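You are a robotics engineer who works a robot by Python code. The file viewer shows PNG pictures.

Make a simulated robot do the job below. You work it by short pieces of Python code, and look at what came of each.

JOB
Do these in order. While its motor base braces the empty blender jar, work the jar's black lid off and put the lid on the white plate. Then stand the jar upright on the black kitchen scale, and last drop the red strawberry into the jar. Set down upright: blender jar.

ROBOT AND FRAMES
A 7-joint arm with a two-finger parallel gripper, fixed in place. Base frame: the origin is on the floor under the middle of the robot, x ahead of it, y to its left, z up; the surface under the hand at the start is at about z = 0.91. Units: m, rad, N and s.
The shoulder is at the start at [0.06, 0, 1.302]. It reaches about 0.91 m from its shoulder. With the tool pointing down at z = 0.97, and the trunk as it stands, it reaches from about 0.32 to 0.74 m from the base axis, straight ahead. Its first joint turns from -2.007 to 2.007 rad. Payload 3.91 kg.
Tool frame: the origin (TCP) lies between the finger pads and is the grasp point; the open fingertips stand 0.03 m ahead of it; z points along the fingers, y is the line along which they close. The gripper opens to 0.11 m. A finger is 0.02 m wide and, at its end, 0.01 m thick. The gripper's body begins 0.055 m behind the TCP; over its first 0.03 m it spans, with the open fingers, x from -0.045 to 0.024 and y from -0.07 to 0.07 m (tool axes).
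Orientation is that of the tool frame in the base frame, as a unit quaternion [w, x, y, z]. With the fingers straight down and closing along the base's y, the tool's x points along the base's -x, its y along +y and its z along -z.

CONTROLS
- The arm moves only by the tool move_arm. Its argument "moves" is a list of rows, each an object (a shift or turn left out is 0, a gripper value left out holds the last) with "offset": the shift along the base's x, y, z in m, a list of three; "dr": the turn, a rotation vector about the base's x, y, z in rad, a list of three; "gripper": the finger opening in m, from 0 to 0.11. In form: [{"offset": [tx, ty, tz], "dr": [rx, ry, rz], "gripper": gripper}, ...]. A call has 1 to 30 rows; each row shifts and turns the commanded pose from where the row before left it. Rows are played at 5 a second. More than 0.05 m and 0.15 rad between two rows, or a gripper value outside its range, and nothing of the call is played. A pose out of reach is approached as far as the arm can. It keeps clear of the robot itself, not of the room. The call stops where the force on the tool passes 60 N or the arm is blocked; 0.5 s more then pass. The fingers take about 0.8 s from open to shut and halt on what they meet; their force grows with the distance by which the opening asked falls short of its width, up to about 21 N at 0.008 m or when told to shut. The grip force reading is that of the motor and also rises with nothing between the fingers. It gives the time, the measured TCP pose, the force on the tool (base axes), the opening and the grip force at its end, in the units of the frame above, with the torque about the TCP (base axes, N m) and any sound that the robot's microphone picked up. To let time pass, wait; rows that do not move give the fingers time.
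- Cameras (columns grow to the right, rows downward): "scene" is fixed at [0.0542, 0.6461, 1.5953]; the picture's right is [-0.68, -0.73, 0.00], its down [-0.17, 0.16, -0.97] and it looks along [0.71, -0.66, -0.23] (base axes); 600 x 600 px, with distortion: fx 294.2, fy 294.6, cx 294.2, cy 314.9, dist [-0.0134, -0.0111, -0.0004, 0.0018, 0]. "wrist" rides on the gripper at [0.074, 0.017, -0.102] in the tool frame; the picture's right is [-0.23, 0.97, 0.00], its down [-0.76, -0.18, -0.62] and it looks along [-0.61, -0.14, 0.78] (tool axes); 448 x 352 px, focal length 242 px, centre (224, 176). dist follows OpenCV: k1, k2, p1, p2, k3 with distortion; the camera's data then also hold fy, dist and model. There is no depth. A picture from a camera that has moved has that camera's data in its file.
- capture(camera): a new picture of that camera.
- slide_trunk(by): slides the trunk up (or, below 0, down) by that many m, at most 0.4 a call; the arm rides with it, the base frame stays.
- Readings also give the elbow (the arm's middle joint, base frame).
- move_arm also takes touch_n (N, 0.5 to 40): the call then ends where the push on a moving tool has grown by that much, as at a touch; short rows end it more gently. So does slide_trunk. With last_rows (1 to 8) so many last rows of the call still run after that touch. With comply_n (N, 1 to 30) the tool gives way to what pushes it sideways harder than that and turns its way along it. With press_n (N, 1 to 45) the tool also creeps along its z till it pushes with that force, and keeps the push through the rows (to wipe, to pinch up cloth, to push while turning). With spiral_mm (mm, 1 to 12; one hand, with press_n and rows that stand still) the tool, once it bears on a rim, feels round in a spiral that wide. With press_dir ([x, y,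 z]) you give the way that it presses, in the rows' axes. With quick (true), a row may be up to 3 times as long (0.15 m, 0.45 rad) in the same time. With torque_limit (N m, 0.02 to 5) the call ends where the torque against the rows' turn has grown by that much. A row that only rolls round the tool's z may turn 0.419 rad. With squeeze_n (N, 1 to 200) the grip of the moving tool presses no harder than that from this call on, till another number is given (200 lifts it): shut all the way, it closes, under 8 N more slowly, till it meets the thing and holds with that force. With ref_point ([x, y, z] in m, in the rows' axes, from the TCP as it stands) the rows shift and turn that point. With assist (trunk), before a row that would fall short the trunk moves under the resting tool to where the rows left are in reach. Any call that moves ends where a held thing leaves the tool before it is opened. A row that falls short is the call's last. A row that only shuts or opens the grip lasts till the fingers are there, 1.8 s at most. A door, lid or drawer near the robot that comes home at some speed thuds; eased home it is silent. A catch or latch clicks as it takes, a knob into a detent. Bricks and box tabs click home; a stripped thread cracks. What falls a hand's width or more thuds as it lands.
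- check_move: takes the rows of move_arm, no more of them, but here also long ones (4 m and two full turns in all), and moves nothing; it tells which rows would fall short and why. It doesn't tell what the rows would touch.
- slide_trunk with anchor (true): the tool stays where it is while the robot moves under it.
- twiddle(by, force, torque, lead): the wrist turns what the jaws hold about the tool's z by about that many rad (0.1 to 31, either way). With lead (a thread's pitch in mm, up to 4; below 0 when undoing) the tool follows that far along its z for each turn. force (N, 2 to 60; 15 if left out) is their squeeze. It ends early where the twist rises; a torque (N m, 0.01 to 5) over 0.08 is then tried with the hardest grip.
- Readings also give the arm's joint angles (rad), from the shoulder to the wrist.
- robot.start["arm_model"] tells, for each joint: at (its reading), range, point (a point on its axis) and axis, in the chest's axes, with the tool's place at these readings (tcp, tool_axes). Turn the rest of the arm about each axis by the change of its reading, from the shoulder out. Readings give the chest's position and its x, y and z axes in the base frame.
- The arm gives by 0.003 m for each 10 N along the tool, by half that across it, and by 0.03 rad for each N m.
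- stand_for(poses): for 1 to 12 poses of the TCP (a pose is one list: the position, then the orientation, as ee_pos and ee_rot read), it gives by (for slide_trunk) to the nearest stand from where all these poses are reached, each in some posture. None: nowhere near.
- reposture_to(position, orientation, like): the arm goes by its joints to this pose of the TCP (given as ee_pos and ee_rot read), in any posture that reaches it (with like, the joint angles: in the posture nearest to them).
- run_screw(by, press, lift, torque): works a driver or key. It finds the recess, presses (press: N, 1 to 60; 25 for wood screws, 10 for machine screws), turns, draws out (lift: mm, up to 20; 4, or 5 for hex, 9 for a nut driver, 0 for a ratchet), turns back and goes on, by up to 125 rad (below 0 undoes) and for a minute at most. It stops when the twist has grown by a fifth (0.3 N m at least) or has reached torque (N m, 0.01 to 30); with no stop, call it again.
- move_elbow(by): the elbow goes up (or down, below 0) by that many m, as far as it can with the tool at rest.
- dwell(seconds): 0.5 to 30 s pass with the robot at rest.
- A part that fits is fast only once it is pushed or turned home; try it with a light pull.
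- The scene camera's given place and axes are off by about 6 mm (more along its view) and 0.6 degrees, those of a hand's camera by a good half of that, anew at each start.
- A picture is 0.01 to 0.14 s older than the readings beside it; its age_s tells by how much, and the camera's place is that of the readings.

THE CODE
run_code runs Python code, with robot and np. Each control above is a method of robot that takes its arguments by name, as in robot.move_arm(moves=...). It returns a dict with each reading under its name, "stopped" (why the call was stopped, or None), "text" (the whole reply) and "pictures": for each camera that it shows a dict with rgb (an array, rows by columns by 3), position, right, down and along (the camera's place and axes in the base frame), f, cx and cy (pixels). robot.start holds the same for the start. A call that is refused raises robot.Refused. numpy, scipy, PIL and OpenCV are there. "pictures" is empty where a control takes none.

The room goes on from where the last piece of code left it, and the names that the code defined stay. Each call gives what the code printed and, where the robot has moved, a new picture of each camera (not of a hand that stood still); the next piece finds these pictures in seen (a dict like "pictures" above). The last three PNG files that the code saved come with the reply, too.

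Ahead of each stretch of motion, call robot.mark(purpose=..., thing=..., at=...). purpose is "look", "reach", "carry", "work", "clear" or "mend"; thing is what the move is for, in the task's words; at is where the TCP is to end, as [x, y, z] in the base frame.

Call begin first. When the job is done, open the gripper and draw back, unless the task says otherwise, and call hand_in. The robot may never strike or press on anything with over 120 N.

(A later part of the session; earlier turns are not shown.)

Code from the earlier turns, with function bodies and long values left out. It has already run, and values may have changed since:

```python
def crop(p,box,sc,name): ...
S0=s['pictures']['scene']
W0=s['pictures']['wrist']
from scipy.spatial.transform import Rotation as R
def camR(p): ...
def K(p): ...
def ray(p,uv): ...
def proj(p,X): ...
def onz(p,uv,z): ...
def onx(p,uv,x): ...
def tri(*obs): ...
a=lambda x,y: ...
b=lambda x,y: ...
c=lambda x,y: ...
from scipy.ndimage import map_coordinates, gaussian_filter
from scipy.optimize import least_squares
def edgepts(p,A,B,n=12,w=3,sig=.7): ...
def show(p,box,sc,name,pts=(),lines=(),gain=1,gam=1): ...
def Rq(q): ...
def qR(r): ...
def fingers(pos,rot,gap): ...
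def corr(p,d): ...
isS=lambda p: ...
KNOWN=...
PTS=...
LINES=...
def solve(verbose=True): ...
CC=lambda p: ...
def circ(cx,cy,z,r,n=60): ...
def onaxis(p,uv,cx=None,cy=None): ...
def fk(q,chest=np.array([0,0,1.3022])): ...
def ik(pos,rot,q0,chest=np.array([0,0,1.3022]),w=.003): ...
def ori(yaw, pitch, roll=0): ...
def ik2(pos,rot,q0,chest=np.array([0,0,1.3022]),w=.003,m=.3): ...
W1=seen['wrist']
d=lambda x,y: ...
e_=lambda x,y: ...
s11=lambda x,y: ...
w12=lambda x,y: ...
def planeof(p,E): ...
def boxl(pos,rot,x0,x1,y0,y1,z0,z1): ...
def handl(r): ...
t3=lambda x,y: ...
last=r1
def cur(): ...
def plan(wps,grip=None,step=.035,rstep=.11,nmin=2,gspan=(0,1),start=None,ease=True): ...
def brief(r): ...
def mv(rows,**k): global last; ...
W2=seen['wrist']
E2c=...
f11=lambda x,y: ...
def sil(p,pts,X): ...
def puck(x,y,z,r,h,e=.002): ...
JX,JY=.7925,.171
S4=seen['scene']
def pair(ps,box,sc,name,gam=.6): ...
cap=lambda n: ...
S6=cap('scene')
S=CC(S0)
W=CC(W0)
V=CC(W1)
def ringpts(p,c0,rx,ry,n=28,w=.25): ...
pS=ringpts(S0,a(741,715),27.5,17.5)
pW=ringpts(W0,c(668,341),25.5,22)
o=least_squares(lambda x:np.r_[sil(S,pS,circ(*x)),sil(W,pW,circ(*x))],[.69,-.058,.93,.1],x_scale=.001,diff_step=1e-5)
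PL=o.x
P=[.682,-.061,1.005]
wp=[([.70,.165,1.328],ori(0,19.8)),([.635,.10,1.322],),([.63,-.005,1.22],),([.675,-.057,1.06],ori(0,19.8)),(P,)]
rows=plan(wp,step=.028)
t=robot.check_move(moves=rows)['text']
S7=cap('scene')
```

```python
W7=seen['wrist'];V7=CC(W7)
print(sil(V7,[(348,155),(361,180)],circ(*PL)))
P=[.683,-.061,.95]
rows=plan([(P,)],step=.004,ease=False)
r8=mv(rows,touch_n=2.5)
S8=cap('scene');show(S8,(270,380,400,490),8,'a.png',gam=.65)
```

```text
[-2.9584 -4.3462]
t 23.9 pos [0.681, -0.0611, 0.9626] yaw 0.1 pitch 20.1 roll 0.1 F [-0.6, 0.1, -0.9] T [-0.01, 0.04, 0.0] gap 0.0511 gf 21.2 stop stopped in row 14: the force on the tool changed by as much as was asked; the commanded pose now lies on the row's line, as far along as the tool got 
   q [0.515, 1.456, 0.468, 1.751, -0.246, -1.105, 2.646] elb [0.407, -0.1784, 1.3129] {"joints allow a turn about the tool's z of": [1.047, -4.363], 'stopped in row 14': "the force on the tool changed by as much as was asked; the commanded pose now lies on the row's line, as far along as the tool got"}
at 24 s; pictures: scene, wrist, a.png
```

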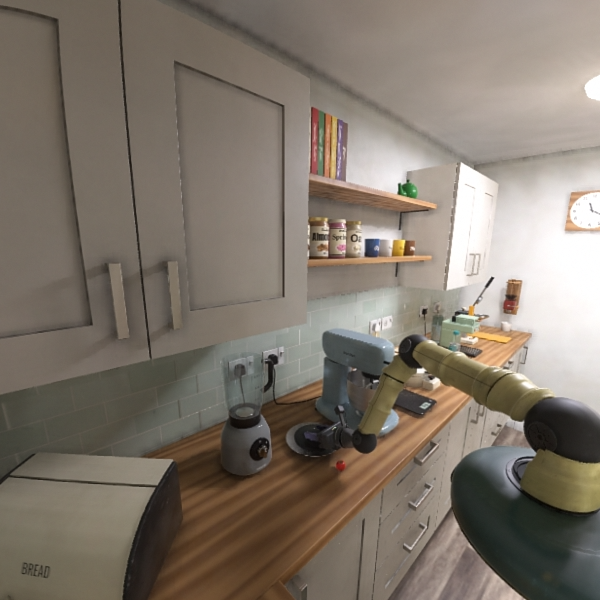

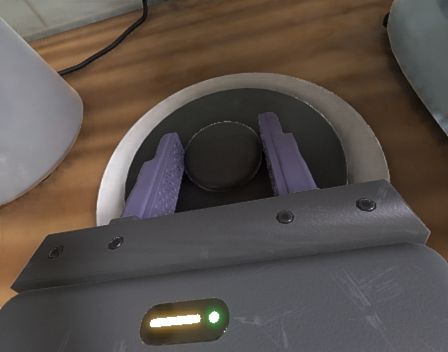

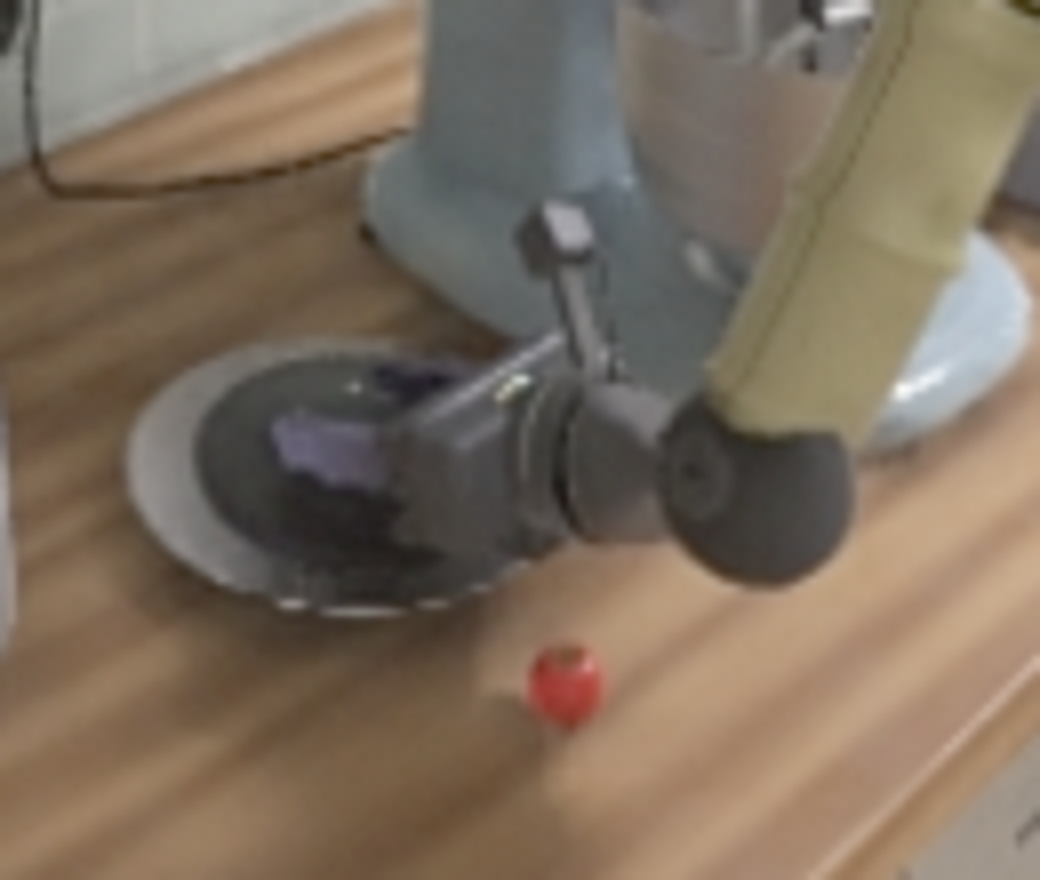

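```python
W8=seen['wrist']
robot.mark(purpose='clear',thing="jar's black lid",at=[.681,-.061,.9616])
r=mv([{'offset':[0,0,-.001]},{'gripper':.072}])
P=[.69,.06,1.222]
rows=plan([([.672,-.058,1.02],ori(0,20)),([.672,.03,1.18],ori(0,16)),(P,ori(0,15))],grip=.038,gspan=(.35,.9),step=.035)
t=robot.check_move(moves=rows)['text'];print(len(rows),t);assert 'every row' in t
robot.mark(purpose='reach',thing="blender jar",at=P)
r9=mv(rows)
S9=cap('scene');W9=cap('wrist');show(S9,(205,335,365,490),7,'a.png',gam=.65);show(W9,(60,0,340,230),4,'b.png',gam=.65)
```

```text
t 24.5 pos [0.6815, -0.0598, 0.9617] yaw 0.1 pitch 20.0 roll 0.1 F [0.1, 0.4, 1.1] T [0.03, 0.0, -0.01] gap 0.0719 gf 0.1 stop None 
   q [0.515, 1.459, 0.468, 1.749, -0.248, -1.107, 2.646] elb [0.4078, -0.1748, 1.3087] {"joints allow a turn about the tool's z of": [1.047, -4.363]}
11 every row is in reach
t 27.1 pos [0.689, 0.0611, 1.2219] yaw -0.4 pitch 15.1 roll -0.2 F [-0.1, 0.2, 0.2] T [0.0, -0.01, -0.05] gap 0.0384 gf 0.0 stop None 
   q [0.377, 0.904, 0.709, 2.037, 0.264, -1.077, 2.517] elb [0.3711, -0.0976, 1.5186] {"joints allow a turn about the tool's z of": [1.745, -6.283]}
at 27 s; pictures: scene, wrist, a.png, b.png
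```

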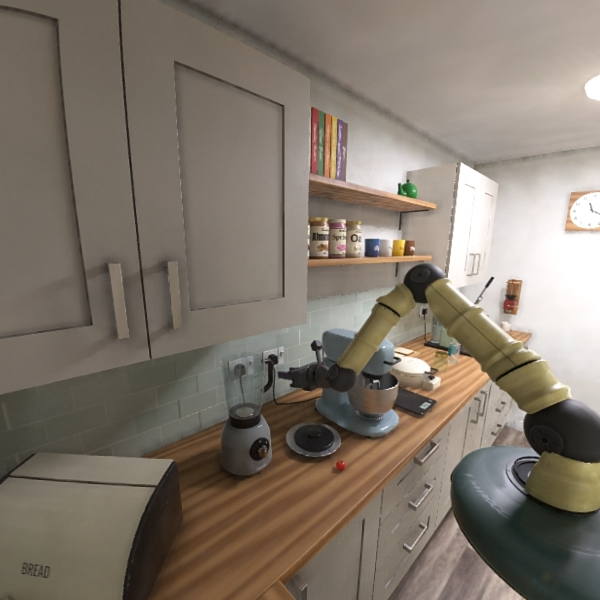

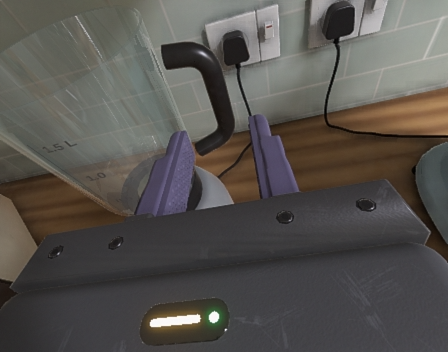

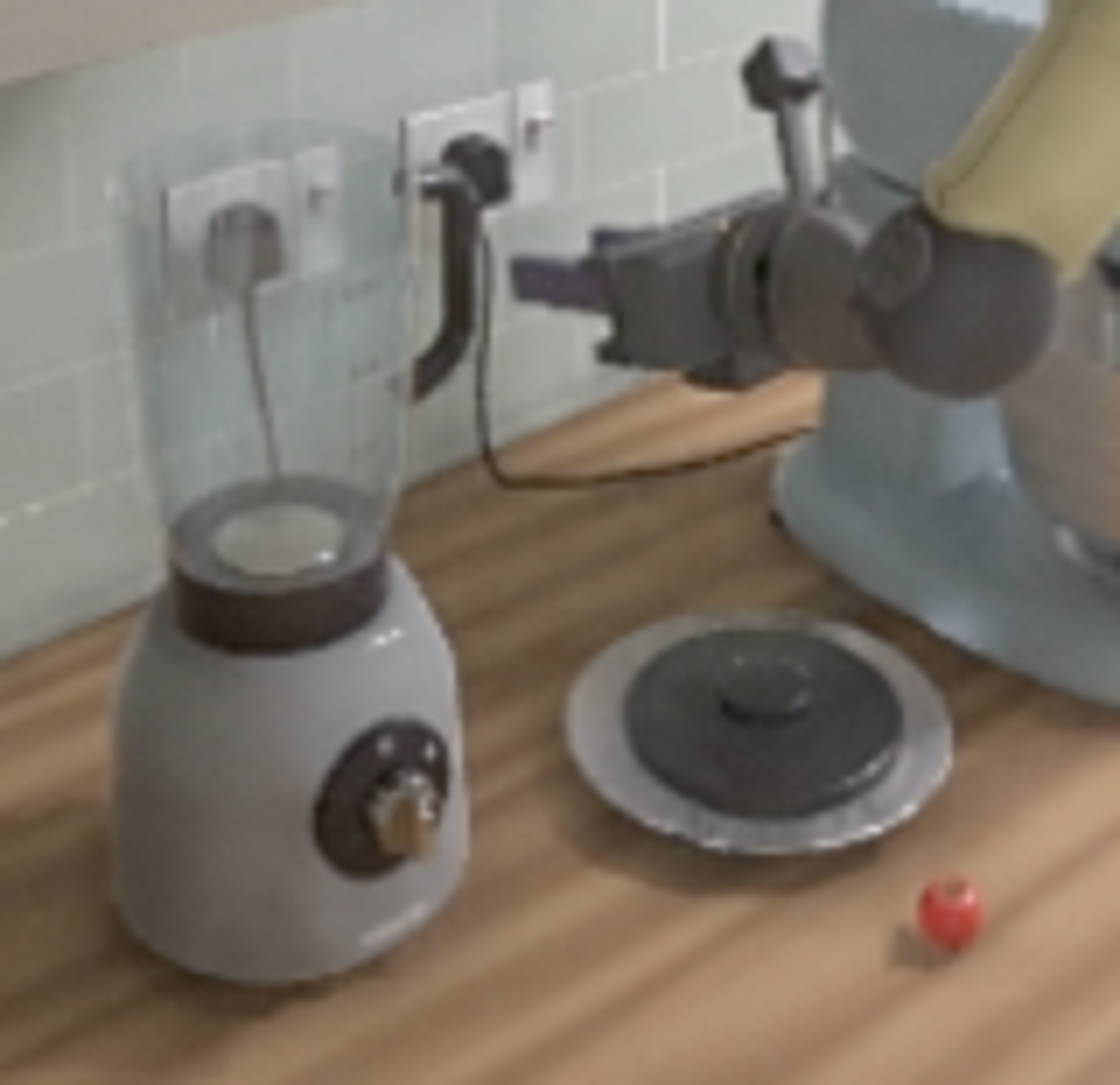

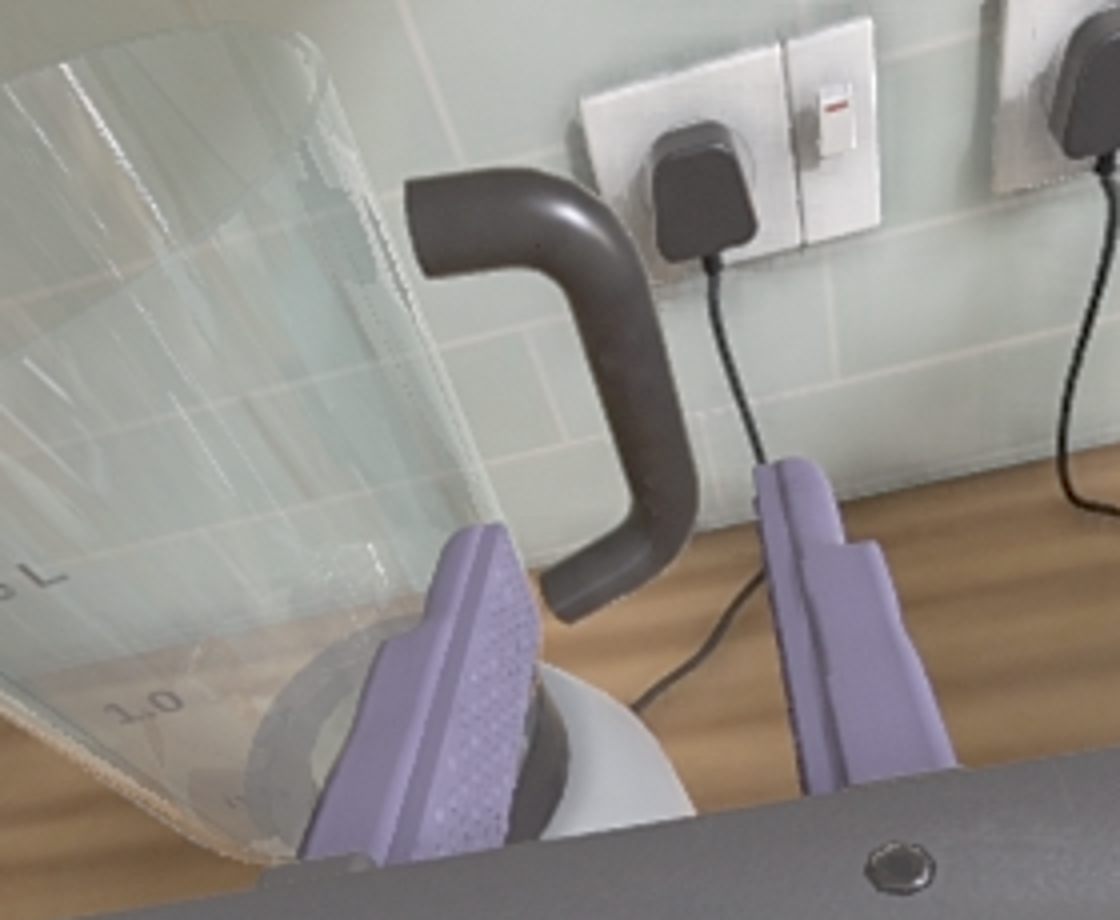

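```python
g4=lambda x,y:(60+x/4-.5,y/4-.5)
s7=lambda x,y:(205+x/7-.5,335+y/7-.5)
PTS['s1TR']=[(S9,s7(335,145)),(W1,d(985,50)),(W9,g4(872,16))]
PTS['s1BR']=[(W1,d(972,266)),(W9,g4(880,222))]
PTS['s1TL']=[(S9,s7(165,189)),(W9,g4(581,97))]
PTS['hbot']=[(W0,w12(290,802)),(W1,d(745,640)),(W9,g4(555,599))]
PTS['htop']=[(W1,d(748,305)),(W9,g4(416,229))]
XC=solve();S=CC(S0);W=CC(W0);V=CC(W1);V9=CC(W9)
def vplane(p,E):
    D=np.array([ray(p,e)[1] for e in E]);n=np.cross(D.mean(0),[0,0,1]);n/=np.linalg.norm(n);return n
ns=[];ks=[]
for p,A,B in((V,edgepts(W1,d(846,380),d(845,520),4,2),edgepts(W1,d(916,380),d(909,520),4,2)),(V9,edgepts(W9,g4(578,330),g4(628,475),4,2),edgepts(W9,g4(652,300),g4(692,455),4,2)),(S,edgepts(S9,s7(441,230),s7(444,310),4,1.2),edgepts(S9,s7(476,230),s7(474,310),4,1.))):
    na,nb=vplane(p,A),vplane(p,B);n=(na+nb)/2;ns.append(n[:2]);ks.append(n@p['position']);print('width',np.linalg.norm(na-nb)*np.linalg.norm(p['position'][:2]-[.79,.063]),'y at JX',(ks[-1]-n[0]*JX)/n[1])
print(np.linalg.solve(np.array(ns[:2]),ks[:2]),np.linalg.solve(np.array(ns[1:]),ks[1:]))
for n,uv in dict(topend=g4(416,229),topmid=g4(510,217),corner=g4(580,240),bar1=g4(612,300),bar2=g4(664,495),low=g4(645,545),end=g4(555,599)).items(): print(n,onx(V9,uv,JX))
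for uv in [g4(330,70),g4(420,300),g4(500,510)]: print('wall',onaxis(V9,uv))
o=least_squares(lambda x:sil(V9,[g4(0,85),g4(65,60),g4(200,24),g4(300,33),g4(327,70),g4(280,172),g4(160,262),g4(0,360)],circ(JX,JY,*x)),[1.263,.068]);print('rim',o.x,o.fun)
p0,o0=cur()
for uv in [(47,229),(385,179)]:
    o,dd=ray(V9,uv);ot=o0.inv().apply(o-p0);dt=o0.inv().apply(dd);print(ot+dt*(.022-ot[0])/dt[0])
```

```text
cost 44.891983725195736 261
scene [ 0.0076 -0.0009 -0.0046  0.0072 -0.007   0.0048] [0.002  0.003  0.0019 0.0023 0.0017 0.003 ]
wrist [-0.0028  0.0002 -0.0004  0.0019  0.0015 -0.0042] [0.001  0.0016 0.0024 0.0006 0.0005 0.001 ]
yaw,zc,xb [0.0033 0.9063 1.0472] [0.0034 0.0043 0.0046]
berry [ 0.5516 -0.032   0.9171] [0.0035 0.0042 0.0064]
plate [ 0.6961 -0.0574  0.927 ] [0.0056 0.0053 0.0072]
dial [0.6971 0.1686 0.9871] [0.0047 0.0029 0.0057]
jarfloor [0.7913 0.1703 1.0858] [0.0034 0.001  0.0036]
disp [ 0.5246 -0.5879  0.9275] [0.0049 0.0119 0.0091]
corner [0.4282 0.331  0.9057] [0.0023 0.002  0.0044]
knob [0.7915 0.1701 1.2838] [0.0038 0.0008 0.002 ]
sockTR [ 1.0144 -0.19    1.1721] [0.0189 0.0124 0.0094]
sockBR [ 1.0389 -0.2145  1.0769] [0.0173 0.0116 0.0108]
hbot [0.7869 0.0996 1.139 ] [0.0027 0.0008 0.0027]
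s1TR [ 1.0399 -0.0361  1.1588] [0.0069 0.0019 0.0029]
s1BR [ 1.0272 -0.0337  1.0833] [0.0123 0.0029 0.0073]
s1TL [1.0378 0.0811 1.1599] [0.0053 0.0011 0.0023]
htop [0.7896 0.0945 1.2396] [0.0023 0.0007 0.0013]
width 0.016498948285458122 y at JX 0.06289392885220116
width 0.016808086228068325 y at JX 0.06346187968362445
width 0.01580579807903048 y at JX 0.062199986805769256
[0.791  0.0633] [0.7911 0.0633]
topend [0.7925 0.0955 1.2381]
topmid [0.7925 0.0776 1.2357]
corner [0.7925 0.0661 1.2281]
bar1 [0.7925 0.0633 1.2145]
bar2 [0.7925 0.0642 1.1609]
low [0.7925 0.0727 1.1457]
end [0.7925 0.1014 1.1329]
wall (array([0.8128, 0.1043, 1.2604]), np.float64(0.06970983604588415))
wall (array([0.8128, 0.1071, 1.2138]), np.float64(0.06701190962195487))
wall (array([0.8127, 0.1115, 1.1507]), np.float64(0.06281830634400257))
rim [1.2628 0.069 ] [-1.5159 -1.248  -0.0218  0.6527  0.9108  1.3421 -1.6046 -1.3915]
[ 0.022  -0.0584 -0.0484]
[ 0.022   0.0546 -0.051 ]
at 27 s; pictures: none, as the robot has not moved
```

```python
JX,JY=.7915,.1707
P=[.782,.063,1.214]
robot.mark(purpose='reach',thing="blender jar",at=P)
rows=plan([([.735,.0615,1.216],ori(2,15)),(P,)],grip=.031,gspan=(0,.3),step=.016)
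r10=mv(rows)
S10=cap('scene');W10=cap('wrist');show(W10,(60,0,340,230),4,'b.png',gam=.65)
```

```text
t 29.2 pos [0.7827, 0.0607, 1.211] yaw 2.3 pitch 14.8 roll 0.2 F [0.3, 0.7, 0.2] T [0.0, -0.03, -0.04] gap 0.0313 gf 0.0 stop None 
   q [0.325, 1.035, 0.667, 1.672, 0.206, -0.826, 2.454] elb [0.3971, -0.0902, 1.47] {"joints allow a turn about the tool's z of": [1.92, -6.283]}
at 29 s; pictures: scene, wrist, b.png
```

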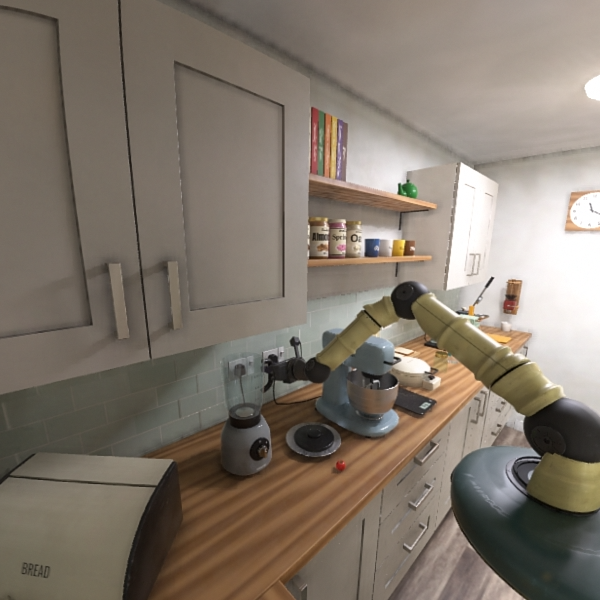

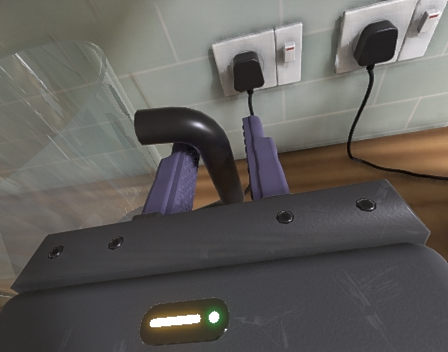

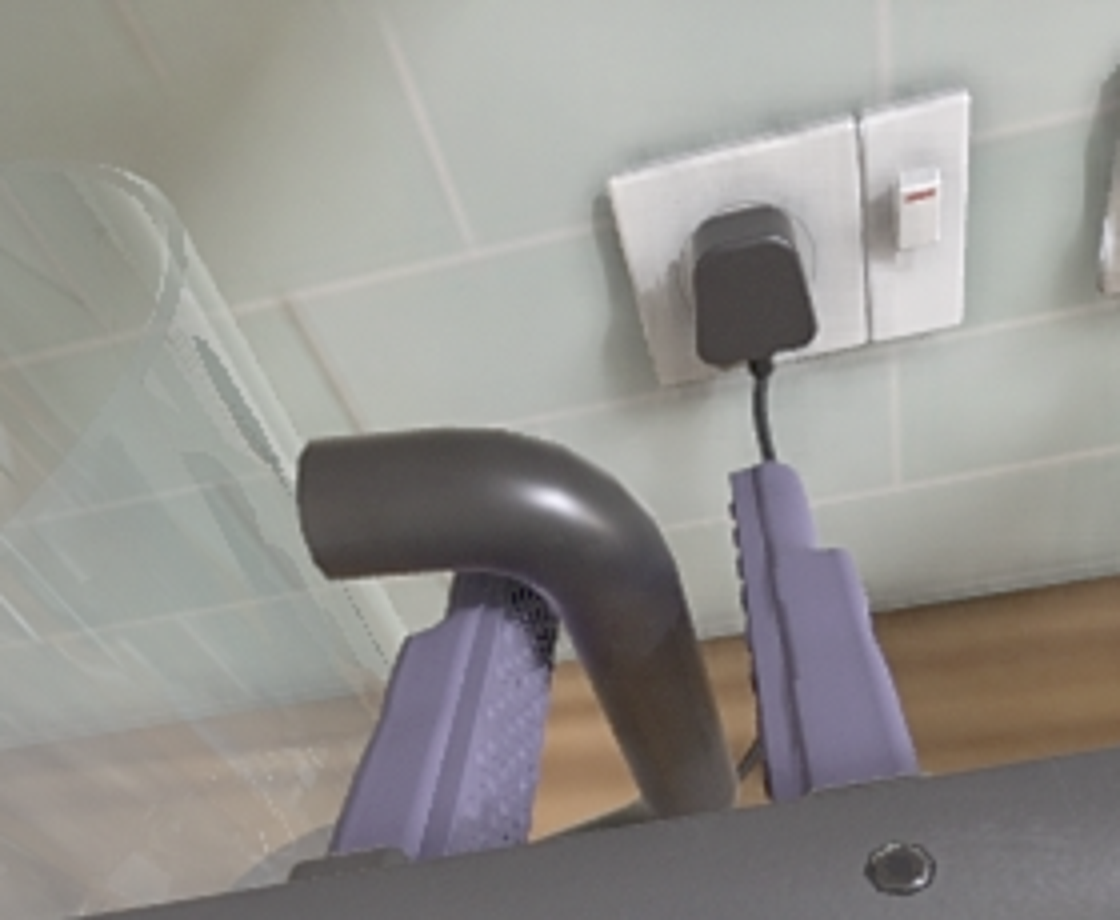

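```python
V10=CC(W10);p0,o0=cur()
A,B=edgepts(W10,g4(580,660),g4(635,780),4,2),edgepts(W10,g4(690,620),g4(728,750),4,2)
n=(vplane(V10,A)+vplane(V10,B))/2;k=n@V10['position'];X=np.array([.791,(k-n[0]*.791)/n[1],1.21]);print(X,o0.inv().apply(X-p0))
print(tri((V9,g4(416,229)),(V10,g4(316,510))))
for n,uv in dict(topend=g4(316,510),topmid=g4(470,498),corner=g4(575,525),bar1=g4(622,610)).items(): print(n,onx(V10,uv,.791))
```

```text
[0.791  0.0621 1.21  ] [ 0.0012 -0.0011  0.0083]
(array([0.796 , 0.0969, 1.237 ]), [0.0006, 0.0006])
topend [0.791  0.0942 1.2414]
topmid [0.791  0.0753 1.2389]
corner [0.791  0.0643 1.2317]
bar1 [0.791  0.0624 1.2151]
at 29 s; pictures: none, as the robot has not moved
```

```python
r11=mv([{'offset':[0,.001,.002]},{'gripper':0.0},{},{}])
W11=cap('wrist');S11=cap('scene')
robot.mark(purpose='carry',thing="blender jar",at=[.782,.062,1.222])
r12=mv([{'offset':[0,0,.002]}]*4+[{},{},{}],touch_n=20)
W12=cap('wrist');S12=cap('scene')
pair([S10,S11,S12],(210,335,290,450),6,'a.png');pair([W11,W12],(0,20,300,240),3,'b.png')
```

```text
t 30.7 pos [0.7832, 0.0612, 1.2152] yaw 2.4 pitch 14.8 roll 0.4 F [-0.4, 0.6, -0.4] T [-0.07, -0.05, 0.03] gap 0.0203 gf 21.2 stop None 
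   q [0.323, 1.03, 0.667, 1.672, 0.213, -0.822, 2.449] elb [0.3994, -0.0853, 1.4766] {'mean force': [0.38, -0.12, -0.07], "joints allow a turn about the tool's z of": [1.92, -6.283]}
t 32.3 pos [0.782, 0.0624, 1.2214] yaw 2.3 pitch 15.0 roll 1.3 F [-0.4, -0.1, -7.1] T [-0.68, 0.03, 0.02] gap 0.0201 gf 21.0 stop None 
   q [0.318, 1.009, 0.661, 1.674, 0.234, -0.812, 2.429] elb [0.3964, -0.0865, 1.4817] {'mean force': [0.25, -0.1, -7.45], "joints allow a turn about the tool's z of": [1.92, -6.283]}
at 32 s; pictures: scene, wrist, a.png, b.png
```

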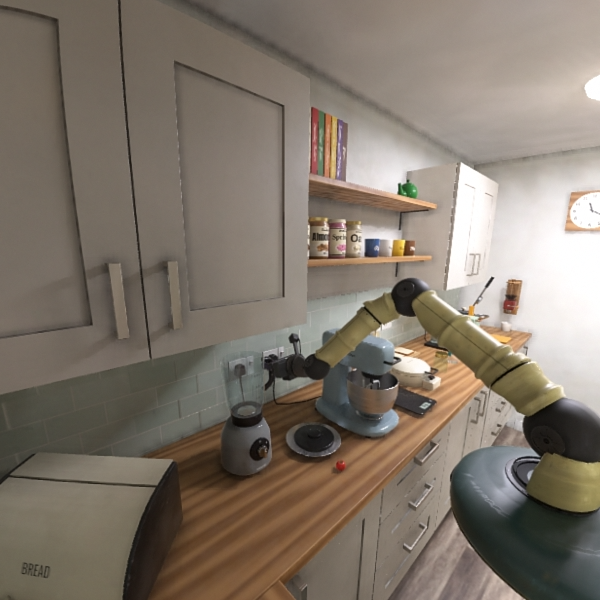

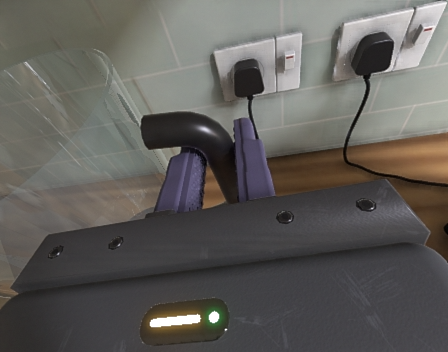

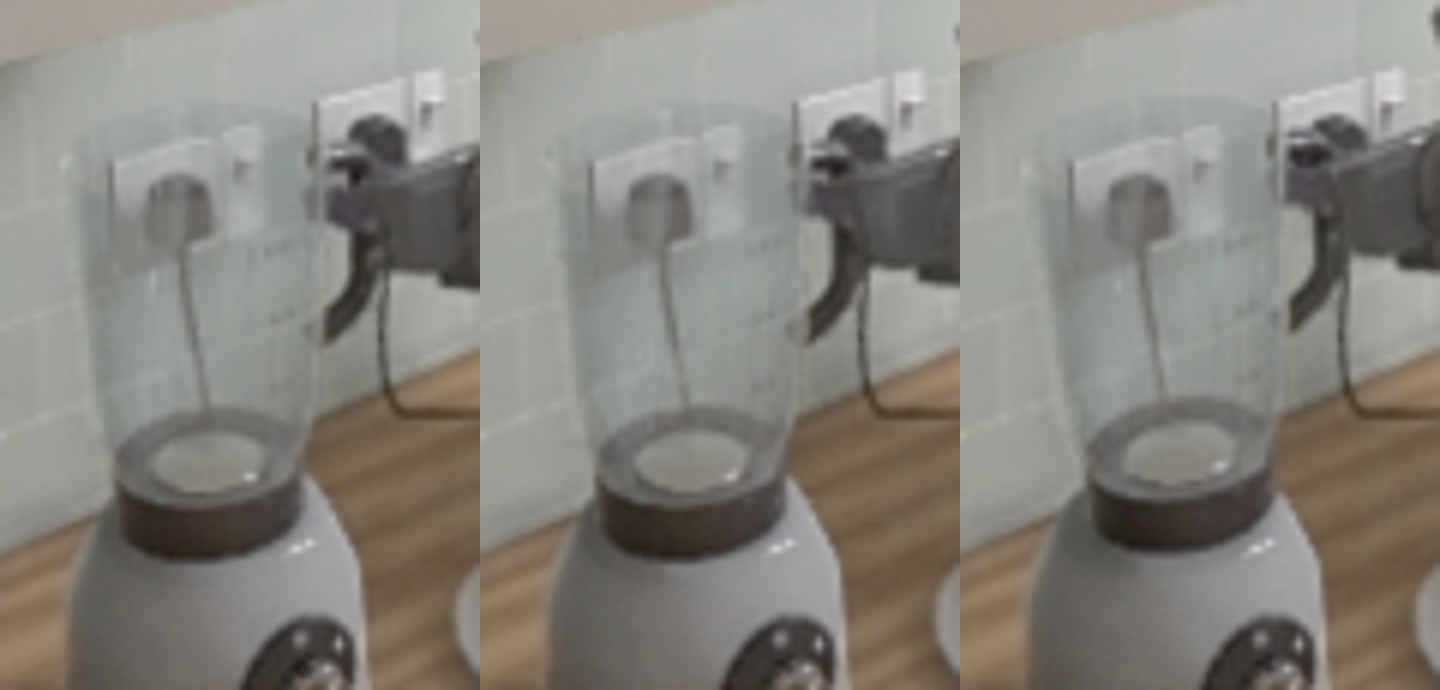

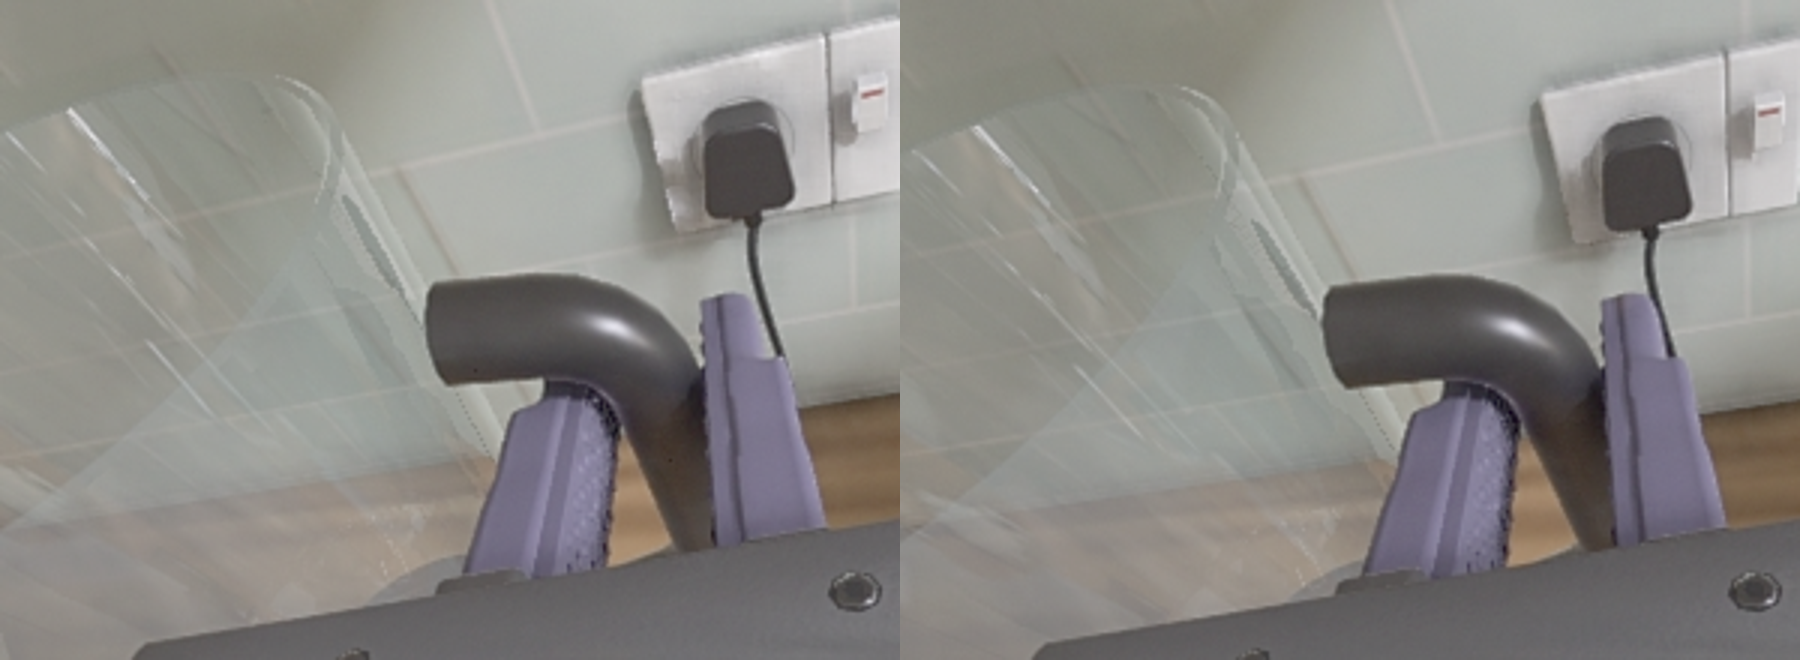

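```python
p0,o0=cur()
O=R.from_euler('x',2.3,degrees=True)*o0
P=[.775,.062,1.256]
robot.mark(purpose='carry',thing="blender jar",at=P)
rows=plan([([.782,.0624,1.245],O),(P,)],step=.005,ease=False)
r13=mv(rows,touch_n=8)
W13=cap('wrist');S13=cap('scene')
pair([S10,S13],(205,325,290,450),8,'a.png');pair([W12,W13],(0,20,300,240),3,'b.png')
show(S0,(305,315,455,445),7,'c.png',gam=.8)
for uv in [c(0,297),c(150,262),c(125,455),c(215,355)]: print('scale w',onz(W,uv,.927))
for uv in [b(612,574),b(683,507),b(495,432),b(472,522)]: print('scale s',onz(S,uv,.927))
print('mixer lever',tri((S0,b(422,312)),(W0,c(232,460))),tri((S0,b(466,320)),(W0,c(200,432))),tri((S0,b(503,297)),(W0,c(125,450))))
for z in(1.08,1.1,1.12):
    o=least_squares(lambda x:np.r_[sil(S,[b(236,385),b(495,412),b(400,448),b(300,432)],circ(*x)),sil(W,[c(180,410),c(215,368),c(280,360),c(360,390),c(410,437)],circ(*x))],[.66,-.33,z,.11]);print('bowl',o.x,np.abs(o.fun).max())
for uv in [c(257,310),c(290,265),c(380,247),c(450,270)]: print('mixer foot',onz(W,uv,.935))
for uv in [c(112,530),c(130,495),c(200,450),c(280,428),c(340,470)]: print('mixer head',onz(W,uv,1.22))
```

```text
t 34.3 pos [0.7763, 0.0616, 1.2579] yaw 2.4 pitch 14.7 roll -2.0 F [-0.1, 0.3, -7.9] T [-0.74, 0.03, 0.0] gap 0.0201 gf 21.2 stop None 
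   q [0.339, 0.927, 0.675, 1.71, 0.257, -0.764, 2.491] elb [0.3774, -0.0877, 1.5094] {"joints allow a turn about the tool's z of": [2.094, -6.283]}
scale w [ 0.5041 -0.6559  0.927 ]
scale w [ 0.5051 -0.4925  0.927 ]
scale w [ 0.6952 -0.677   0.927 ]
scale w [ 0.6072 -0.5006  0.927 ]
scale s [ 0.499  -0.5077  0.927 ]
scale s [ 0.5044 -0.6655  0.927 ]
scale s [ 0.6962 -0.6795  0.927 ]
scale s [ 0.622  -0.4996  0.927 ]
mixer lever (array([ 0.5882, -0.3198,  1.1653]), [0.002, 0.002]) (array([ 0.5569, -0.3249,  1.1671]), [0.0, 0.0]) (array([ 0.5601, -0.3901,  1.1667]), [0.0014, 0.0014])
bowl [ 0.6387 -0.3286  1.1007  0.0978] 0.8889287120508698
bowl [ 0.6387 -0.3286  1.1007  0.0978] 0.8889286745153413
bowl [ 0.6387 -0.3286  1.1007  0.0978] 0.8889286466975932
mixer foot [ 0.569  -0.4213  0.935 ]
mixer foot [ 0.5346 -0.3623  0.935 ]
mixer foot [ 0.5374 -0.272   0.935 ]
mixer foot [ 0.5728 -0.222   0.935 ]
mixer head [ 0.5962 -0.3961  1.22  ]
mixer head [ 0.5702 -0.3593  1.22  ]
mixer head [ 0.5462 -0.284   1.22  ]
mixer head [ 0.5422 -0.2192  1.22  ]
mixer head [ 0.584 -0.201  1.22 ]
at 34 s; pictures: scene, wrist, a.png, b.png, c.png
```

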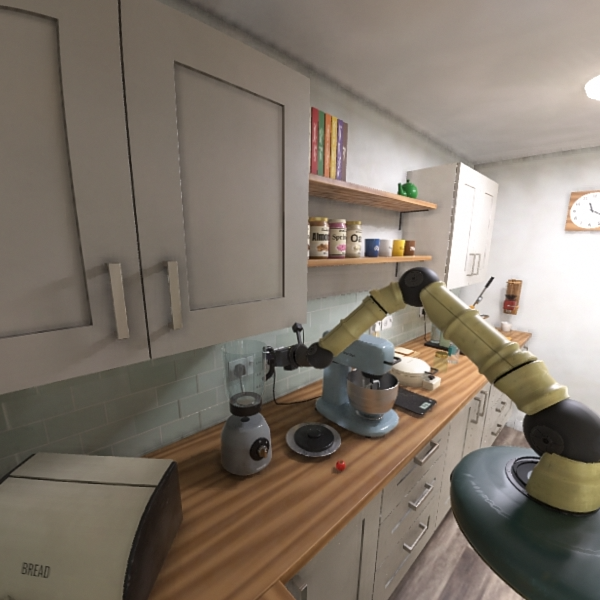

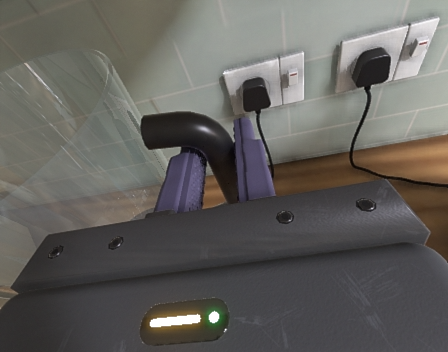

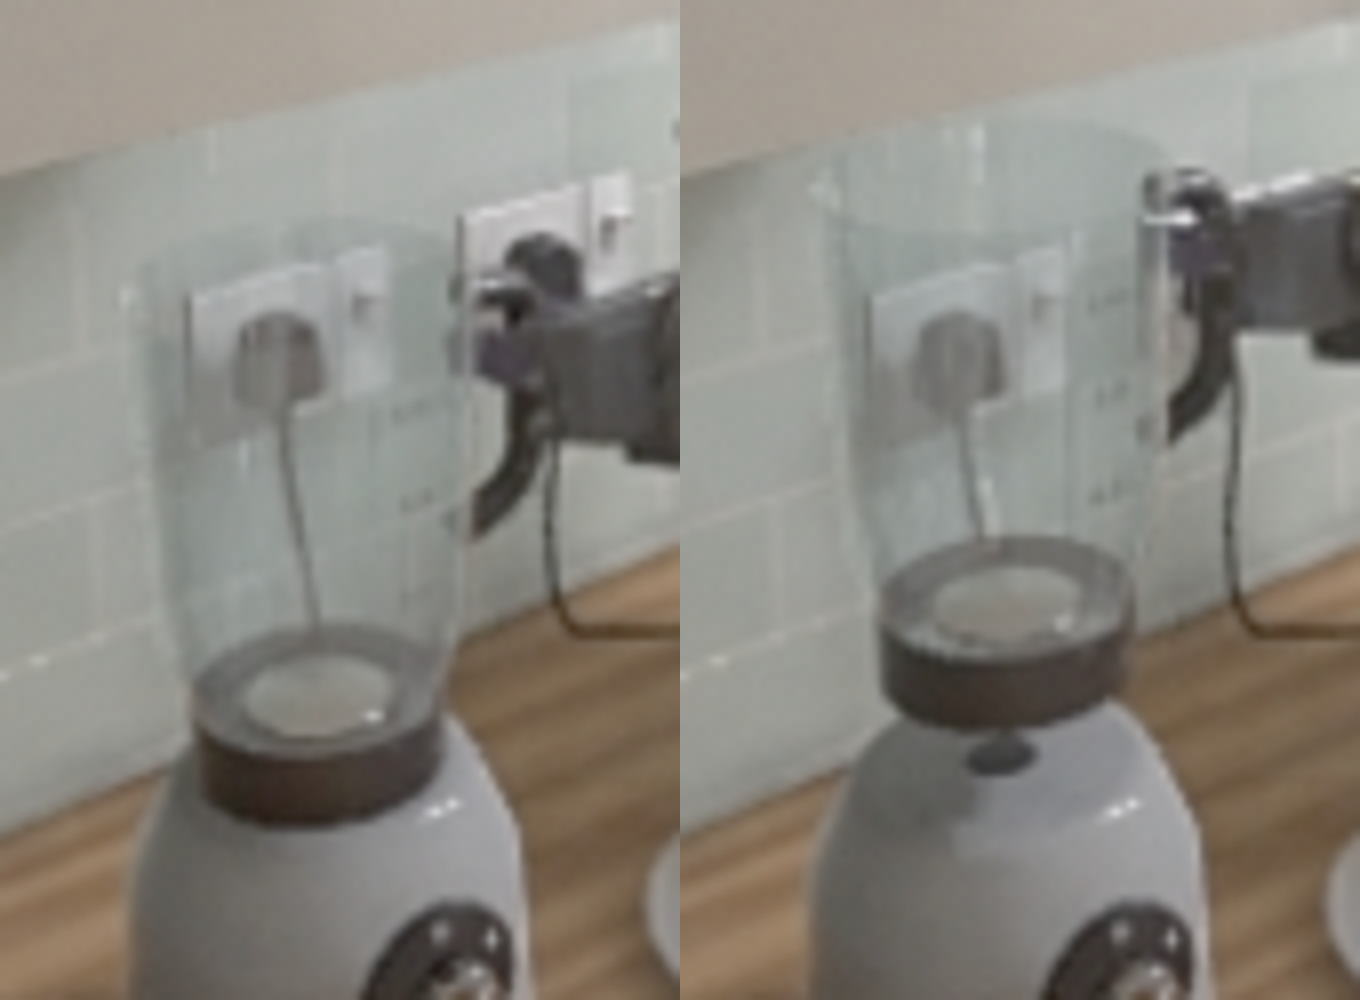

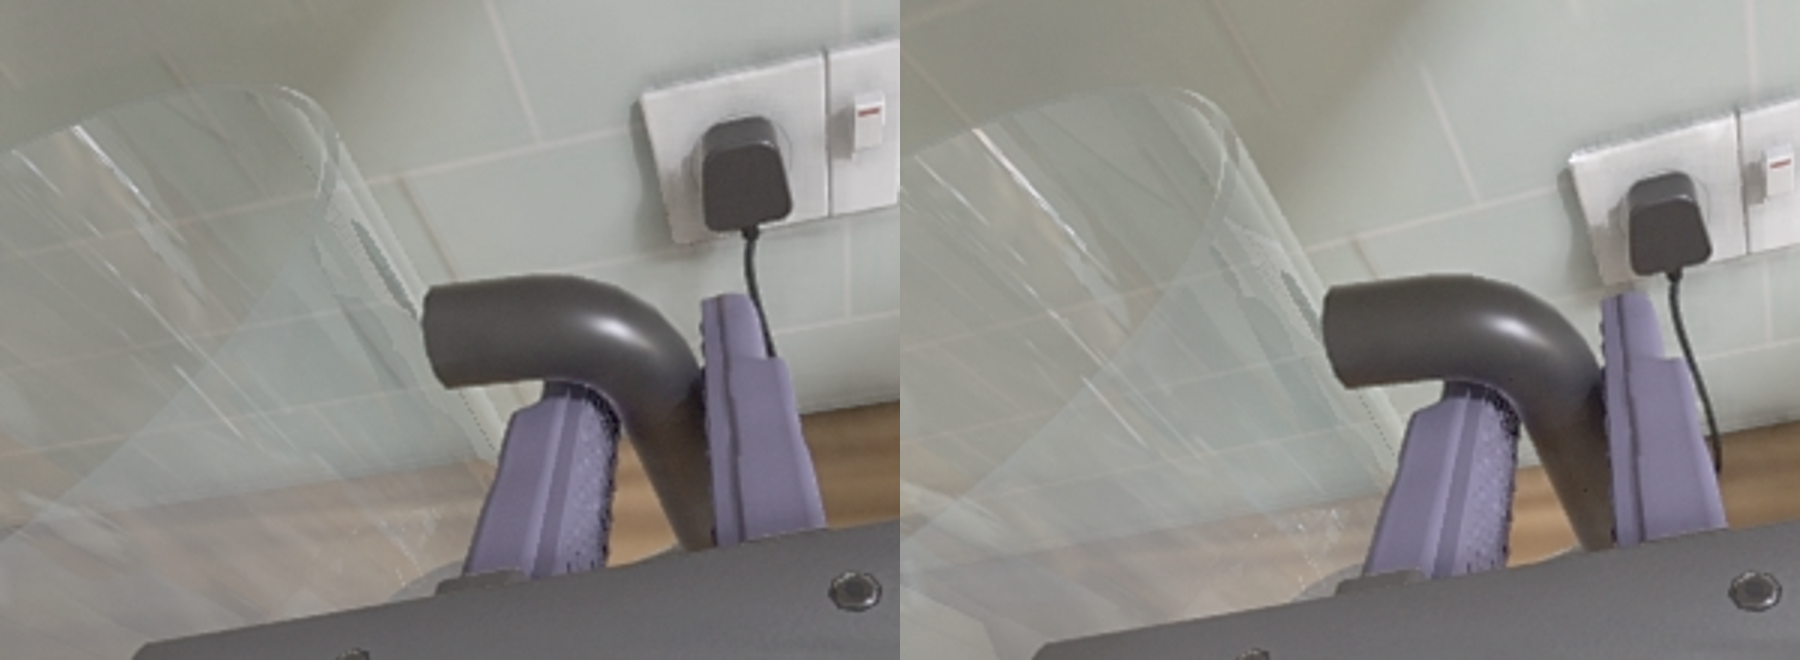

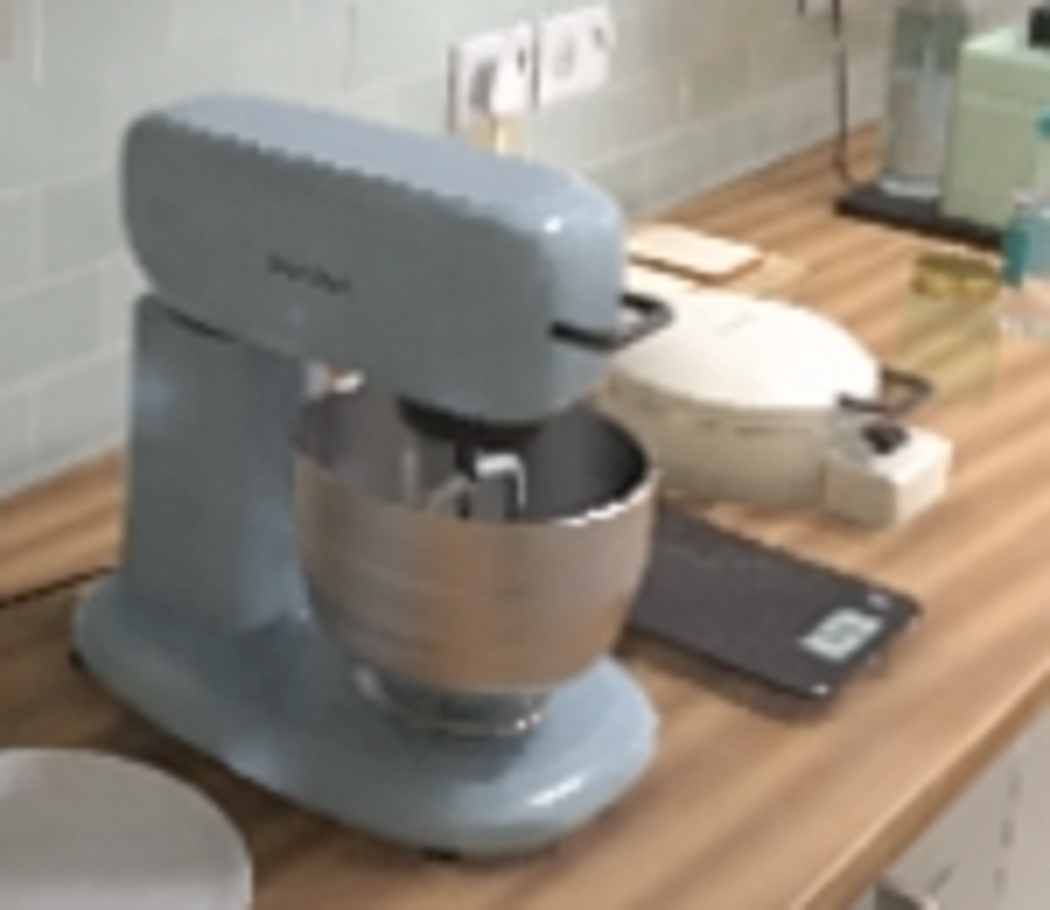

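```python
def ony(p,uv,y):
    o,dd=ray(p,uv); return o+dd*(y-o[1])/dd[1]
print([ony(S,uv,-.37) for uv in (b(430,197),b(200,142),b(470,250))],[ony(S,uv,-.29) for uv in (b(380,222),b(140,152))])
OFF=R.from_euler('z',-2.4,degrees=True).apply([JX-.7825,JY-.0618,0]);print(OFF)
def jpose(cx,cy,z,yaw):
    Rz=R.from_euler('z',yaw,degrees=True)
    return (np.array([cx,cy,z])-Rz.apply(OFF),Rz*R.from_euler('x',1.2,degrees=True)*ori(0,14.8))
wpA=[jpose(.645,.15,1.272,-3),jpose(.57,-.04,1.39,-22),jpose(.52,-.30,1.45,-42)]
wpB=[jpose(.565,-.55,1.36,-53),jpose(.608,-.588,1.2,-55),jpose(.61,-.588,1.13,-55)]
rowsA=plan(wpA,step=.027);psA,osA=plan.ps,plan.os
rowsB=plan(wpB,step=.027,start=wpA[-1]);psB,osB=plan.ps,plan.os
print(len(rowsA),len(rowsB),robot.check_move(moves=rowsA)['text'])
def longrows(wps):
    p,o=cur();out=[]
    for P_,O_ in wps: out.append({'offset':(np.array(P_)-p).tolist(),'dr':(O_*o.inv()).as_rotvec().tolist()});p,o=np.array(P_),O_
    return out
print(robot.check_move(moves=longrows(wpA+wpB+[jpose(.61,-.588,1.08,-55)]))['text'])
lo=np.array([.54,-.44,.9]);hi=np.array([.95,-.21,1.26])
q=np.array(last['joint angles'])
for ps,os_ in((psA,osA),(psB,osB)):
  for i in range(0,len(ps),2):
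    m=os_[i].as_matrix();yw=np.arctan2(m[0,1],-m[1,1]);C=ps[i]+R.from_euler('z',yw).apply(OFF)
    X=np.vstack([circ(C[0],C[1],C[2]-.165,.052),circ(C[0],C[1],C[2]-.09,.063),circ(C[0],C[1],C[2]+.05,.07),ps[i]-[0,0,.08]])
    q,e=ik2(ps[i],os_[i],q)
    print(C.round(3),'mixer %.3f'%np.linalg.norm(np.maximum(0,np.maximum(lo-X,X-hi)),axis=1).min(),'cab %.3f'%np.linalg.norm(np.maximum(0,np.array([.733,-.06,1.356])-X),axis=1).min(),q.round(2),round(e,3))
```

```text
[array([ 0.6151, -0.37  ,  1.2585]), array([ 0.8417, -0.37  ,  1.2568]), array([ 0.5783, -0.37  ,  1.2247])] [array([ 0.6092, -0.29  ,  1.2575]), array([ 0.8427, -0.29  ,  1.2624])]
[0.0136 0.1084 0.    ]
27 21 every row is in reach
every row is in reach
[0.785 0.171 1.258] mixer 0.272 cab 0.048 [ 0.34  0.94  0.67  1.7   0.25 -0.77  2.49] 0.0
[0.756 0.17  1.258] mixer 0.271 cab 0.048 [ 0.35  0.89  0.68  1.83  0.26 -0.85  2.51] 0.0
[0.703 0.164 1.262] mixer 0.266 cab 0.044 [ 0.39  0.8   0.7   2.04  0.29 -0.99  2.56] 0.0
[0.66  0.155 1.269] mixer 0.257 cab 0.037 [ 0.42  0.73  0.72  2.21  0.32 -1.1   2.61] 0.0
[0.632 0.14  1.279] mixer 0.243 cab 0.041 [ 0.44  0.66  0.73  2.32  0.38 -1.16  2.64] 0.0
[0.612 0.108 1.303] mixer 0.213 cab 0.051 [ 0.51  0.55  0.75  2.4   0.43 -1.14  2.69] 0.0
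[0.596 0.063 1.334] mixer 0.171 cab 0.067 [ 0.67  0.42  0.82  2.45  0.45 -1.06  2.7 ] 0.0
[0.583 0.012 1.365] mixer 0.126 cab 0.080 [ 0.94  0.31  0.97  2.47  0.45 -0.94  2.7 ] 0.0
[ 0.571 -0.037  1.389] mixer 0.094 cab 0.092 [ 1.25  0.25  1.16  2.46  0.43 -0.84  2.7 ] 0.0
[ 0.559 -0.085  1.405] mixer 0.073 cab 0.106 [ 1.55  0.22  1.34  2.45  0.41 -0.76  2.7 ] 0.0
[ 0.547 -0.135  1.42 ] mixer 0.023 cab 0.130 [ 1.65  0.21  1.34  2.41  0.39 -0.72  2.7 ] 0.009
[ 0.537 -0.188  1.433] mixer 0.008 cab 0.164 [ 1.65  0.2   1.23  2.35  0.38 -0.66  2.7 ] 0.019
[ 0.528 -0.243  1.443] mixer 0.018 cab 0.205 [ 1.65  0.19  1.12  2.27  0.36 -0.58  2.7 ] 0.021
[ 0.521 -0.29   1.449] mixer 0.024 cab 0.243 [ 1.65  0.21  1.03  2.2   0.33 -0.52  2.7 ] 0.019
[ 0.52 -0.3   1.45] mixer 0.025 cab 0.251 [ 1.65  0.22  1.01  2.18  0.33 -0.51  2.7 ] 0.018
[ 0.523 -0.336  1.449] mixer 0.024 cab 0.277 [ 1.65  0.28  0.97  2.12  0.27 -0.48  2.7 ] 0.011
[ 0.531 -0.403  1.438] mixer 0.013 cab 0.328 [ 1.64  0.42  0.91  1.98  0.22 -0.45  2.65] 0.0
[ 0.54  -0.461  1.42 ] mixer 0.000 cab 0.375 [ 1.56  0.54  0.82  1.84  0.24 -0.43  2.58] 0.0
[ 0.55  -0.507  1.397] mixer 0.015 cab 0.413 [ 1.49  0.65  0.74  1.72  0.26 -0.43  2.53] 0.0
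[ 0.561 -0.541  1.37 ] mixer 0.043 cab 0.441 [ 1.43  0.74  0.68  1.63  0.28 -0.45  2.49] 0.0
[ 0.573 -0.561  1.338] mixer 0.058 cab 0.456 [ 1.39  0.82  0.65  1.56  0.27 -0.49  2.48] 0.0
[ 0.589 -0.576  1.29 ] mixer 0.073 cab 0.466 [ 1.35  0.94  0.64  1.5   0.24 -0.54  2.47] 0.0
[ 0.603 -0.586  1.234] mixer 0.079 cab 0.477 [ 1.31  1.07  0.63  1.43  0.19 -0.6   2.47] 0.0
[ 0.609 -0.588  1.182] mixer 0.078 cab 0.489 [ 1.3   1.18  0.63  1.39  0.13 -0.66  2.49] 0.0
[ 0.61  -0.588  1.139] mixer 0.078 cab 0.501 [ 1.29  1.27  0.62  1.35  0.06 -0.7   2.51] 0.0
at 34 s; pictures: scene, wrist
```

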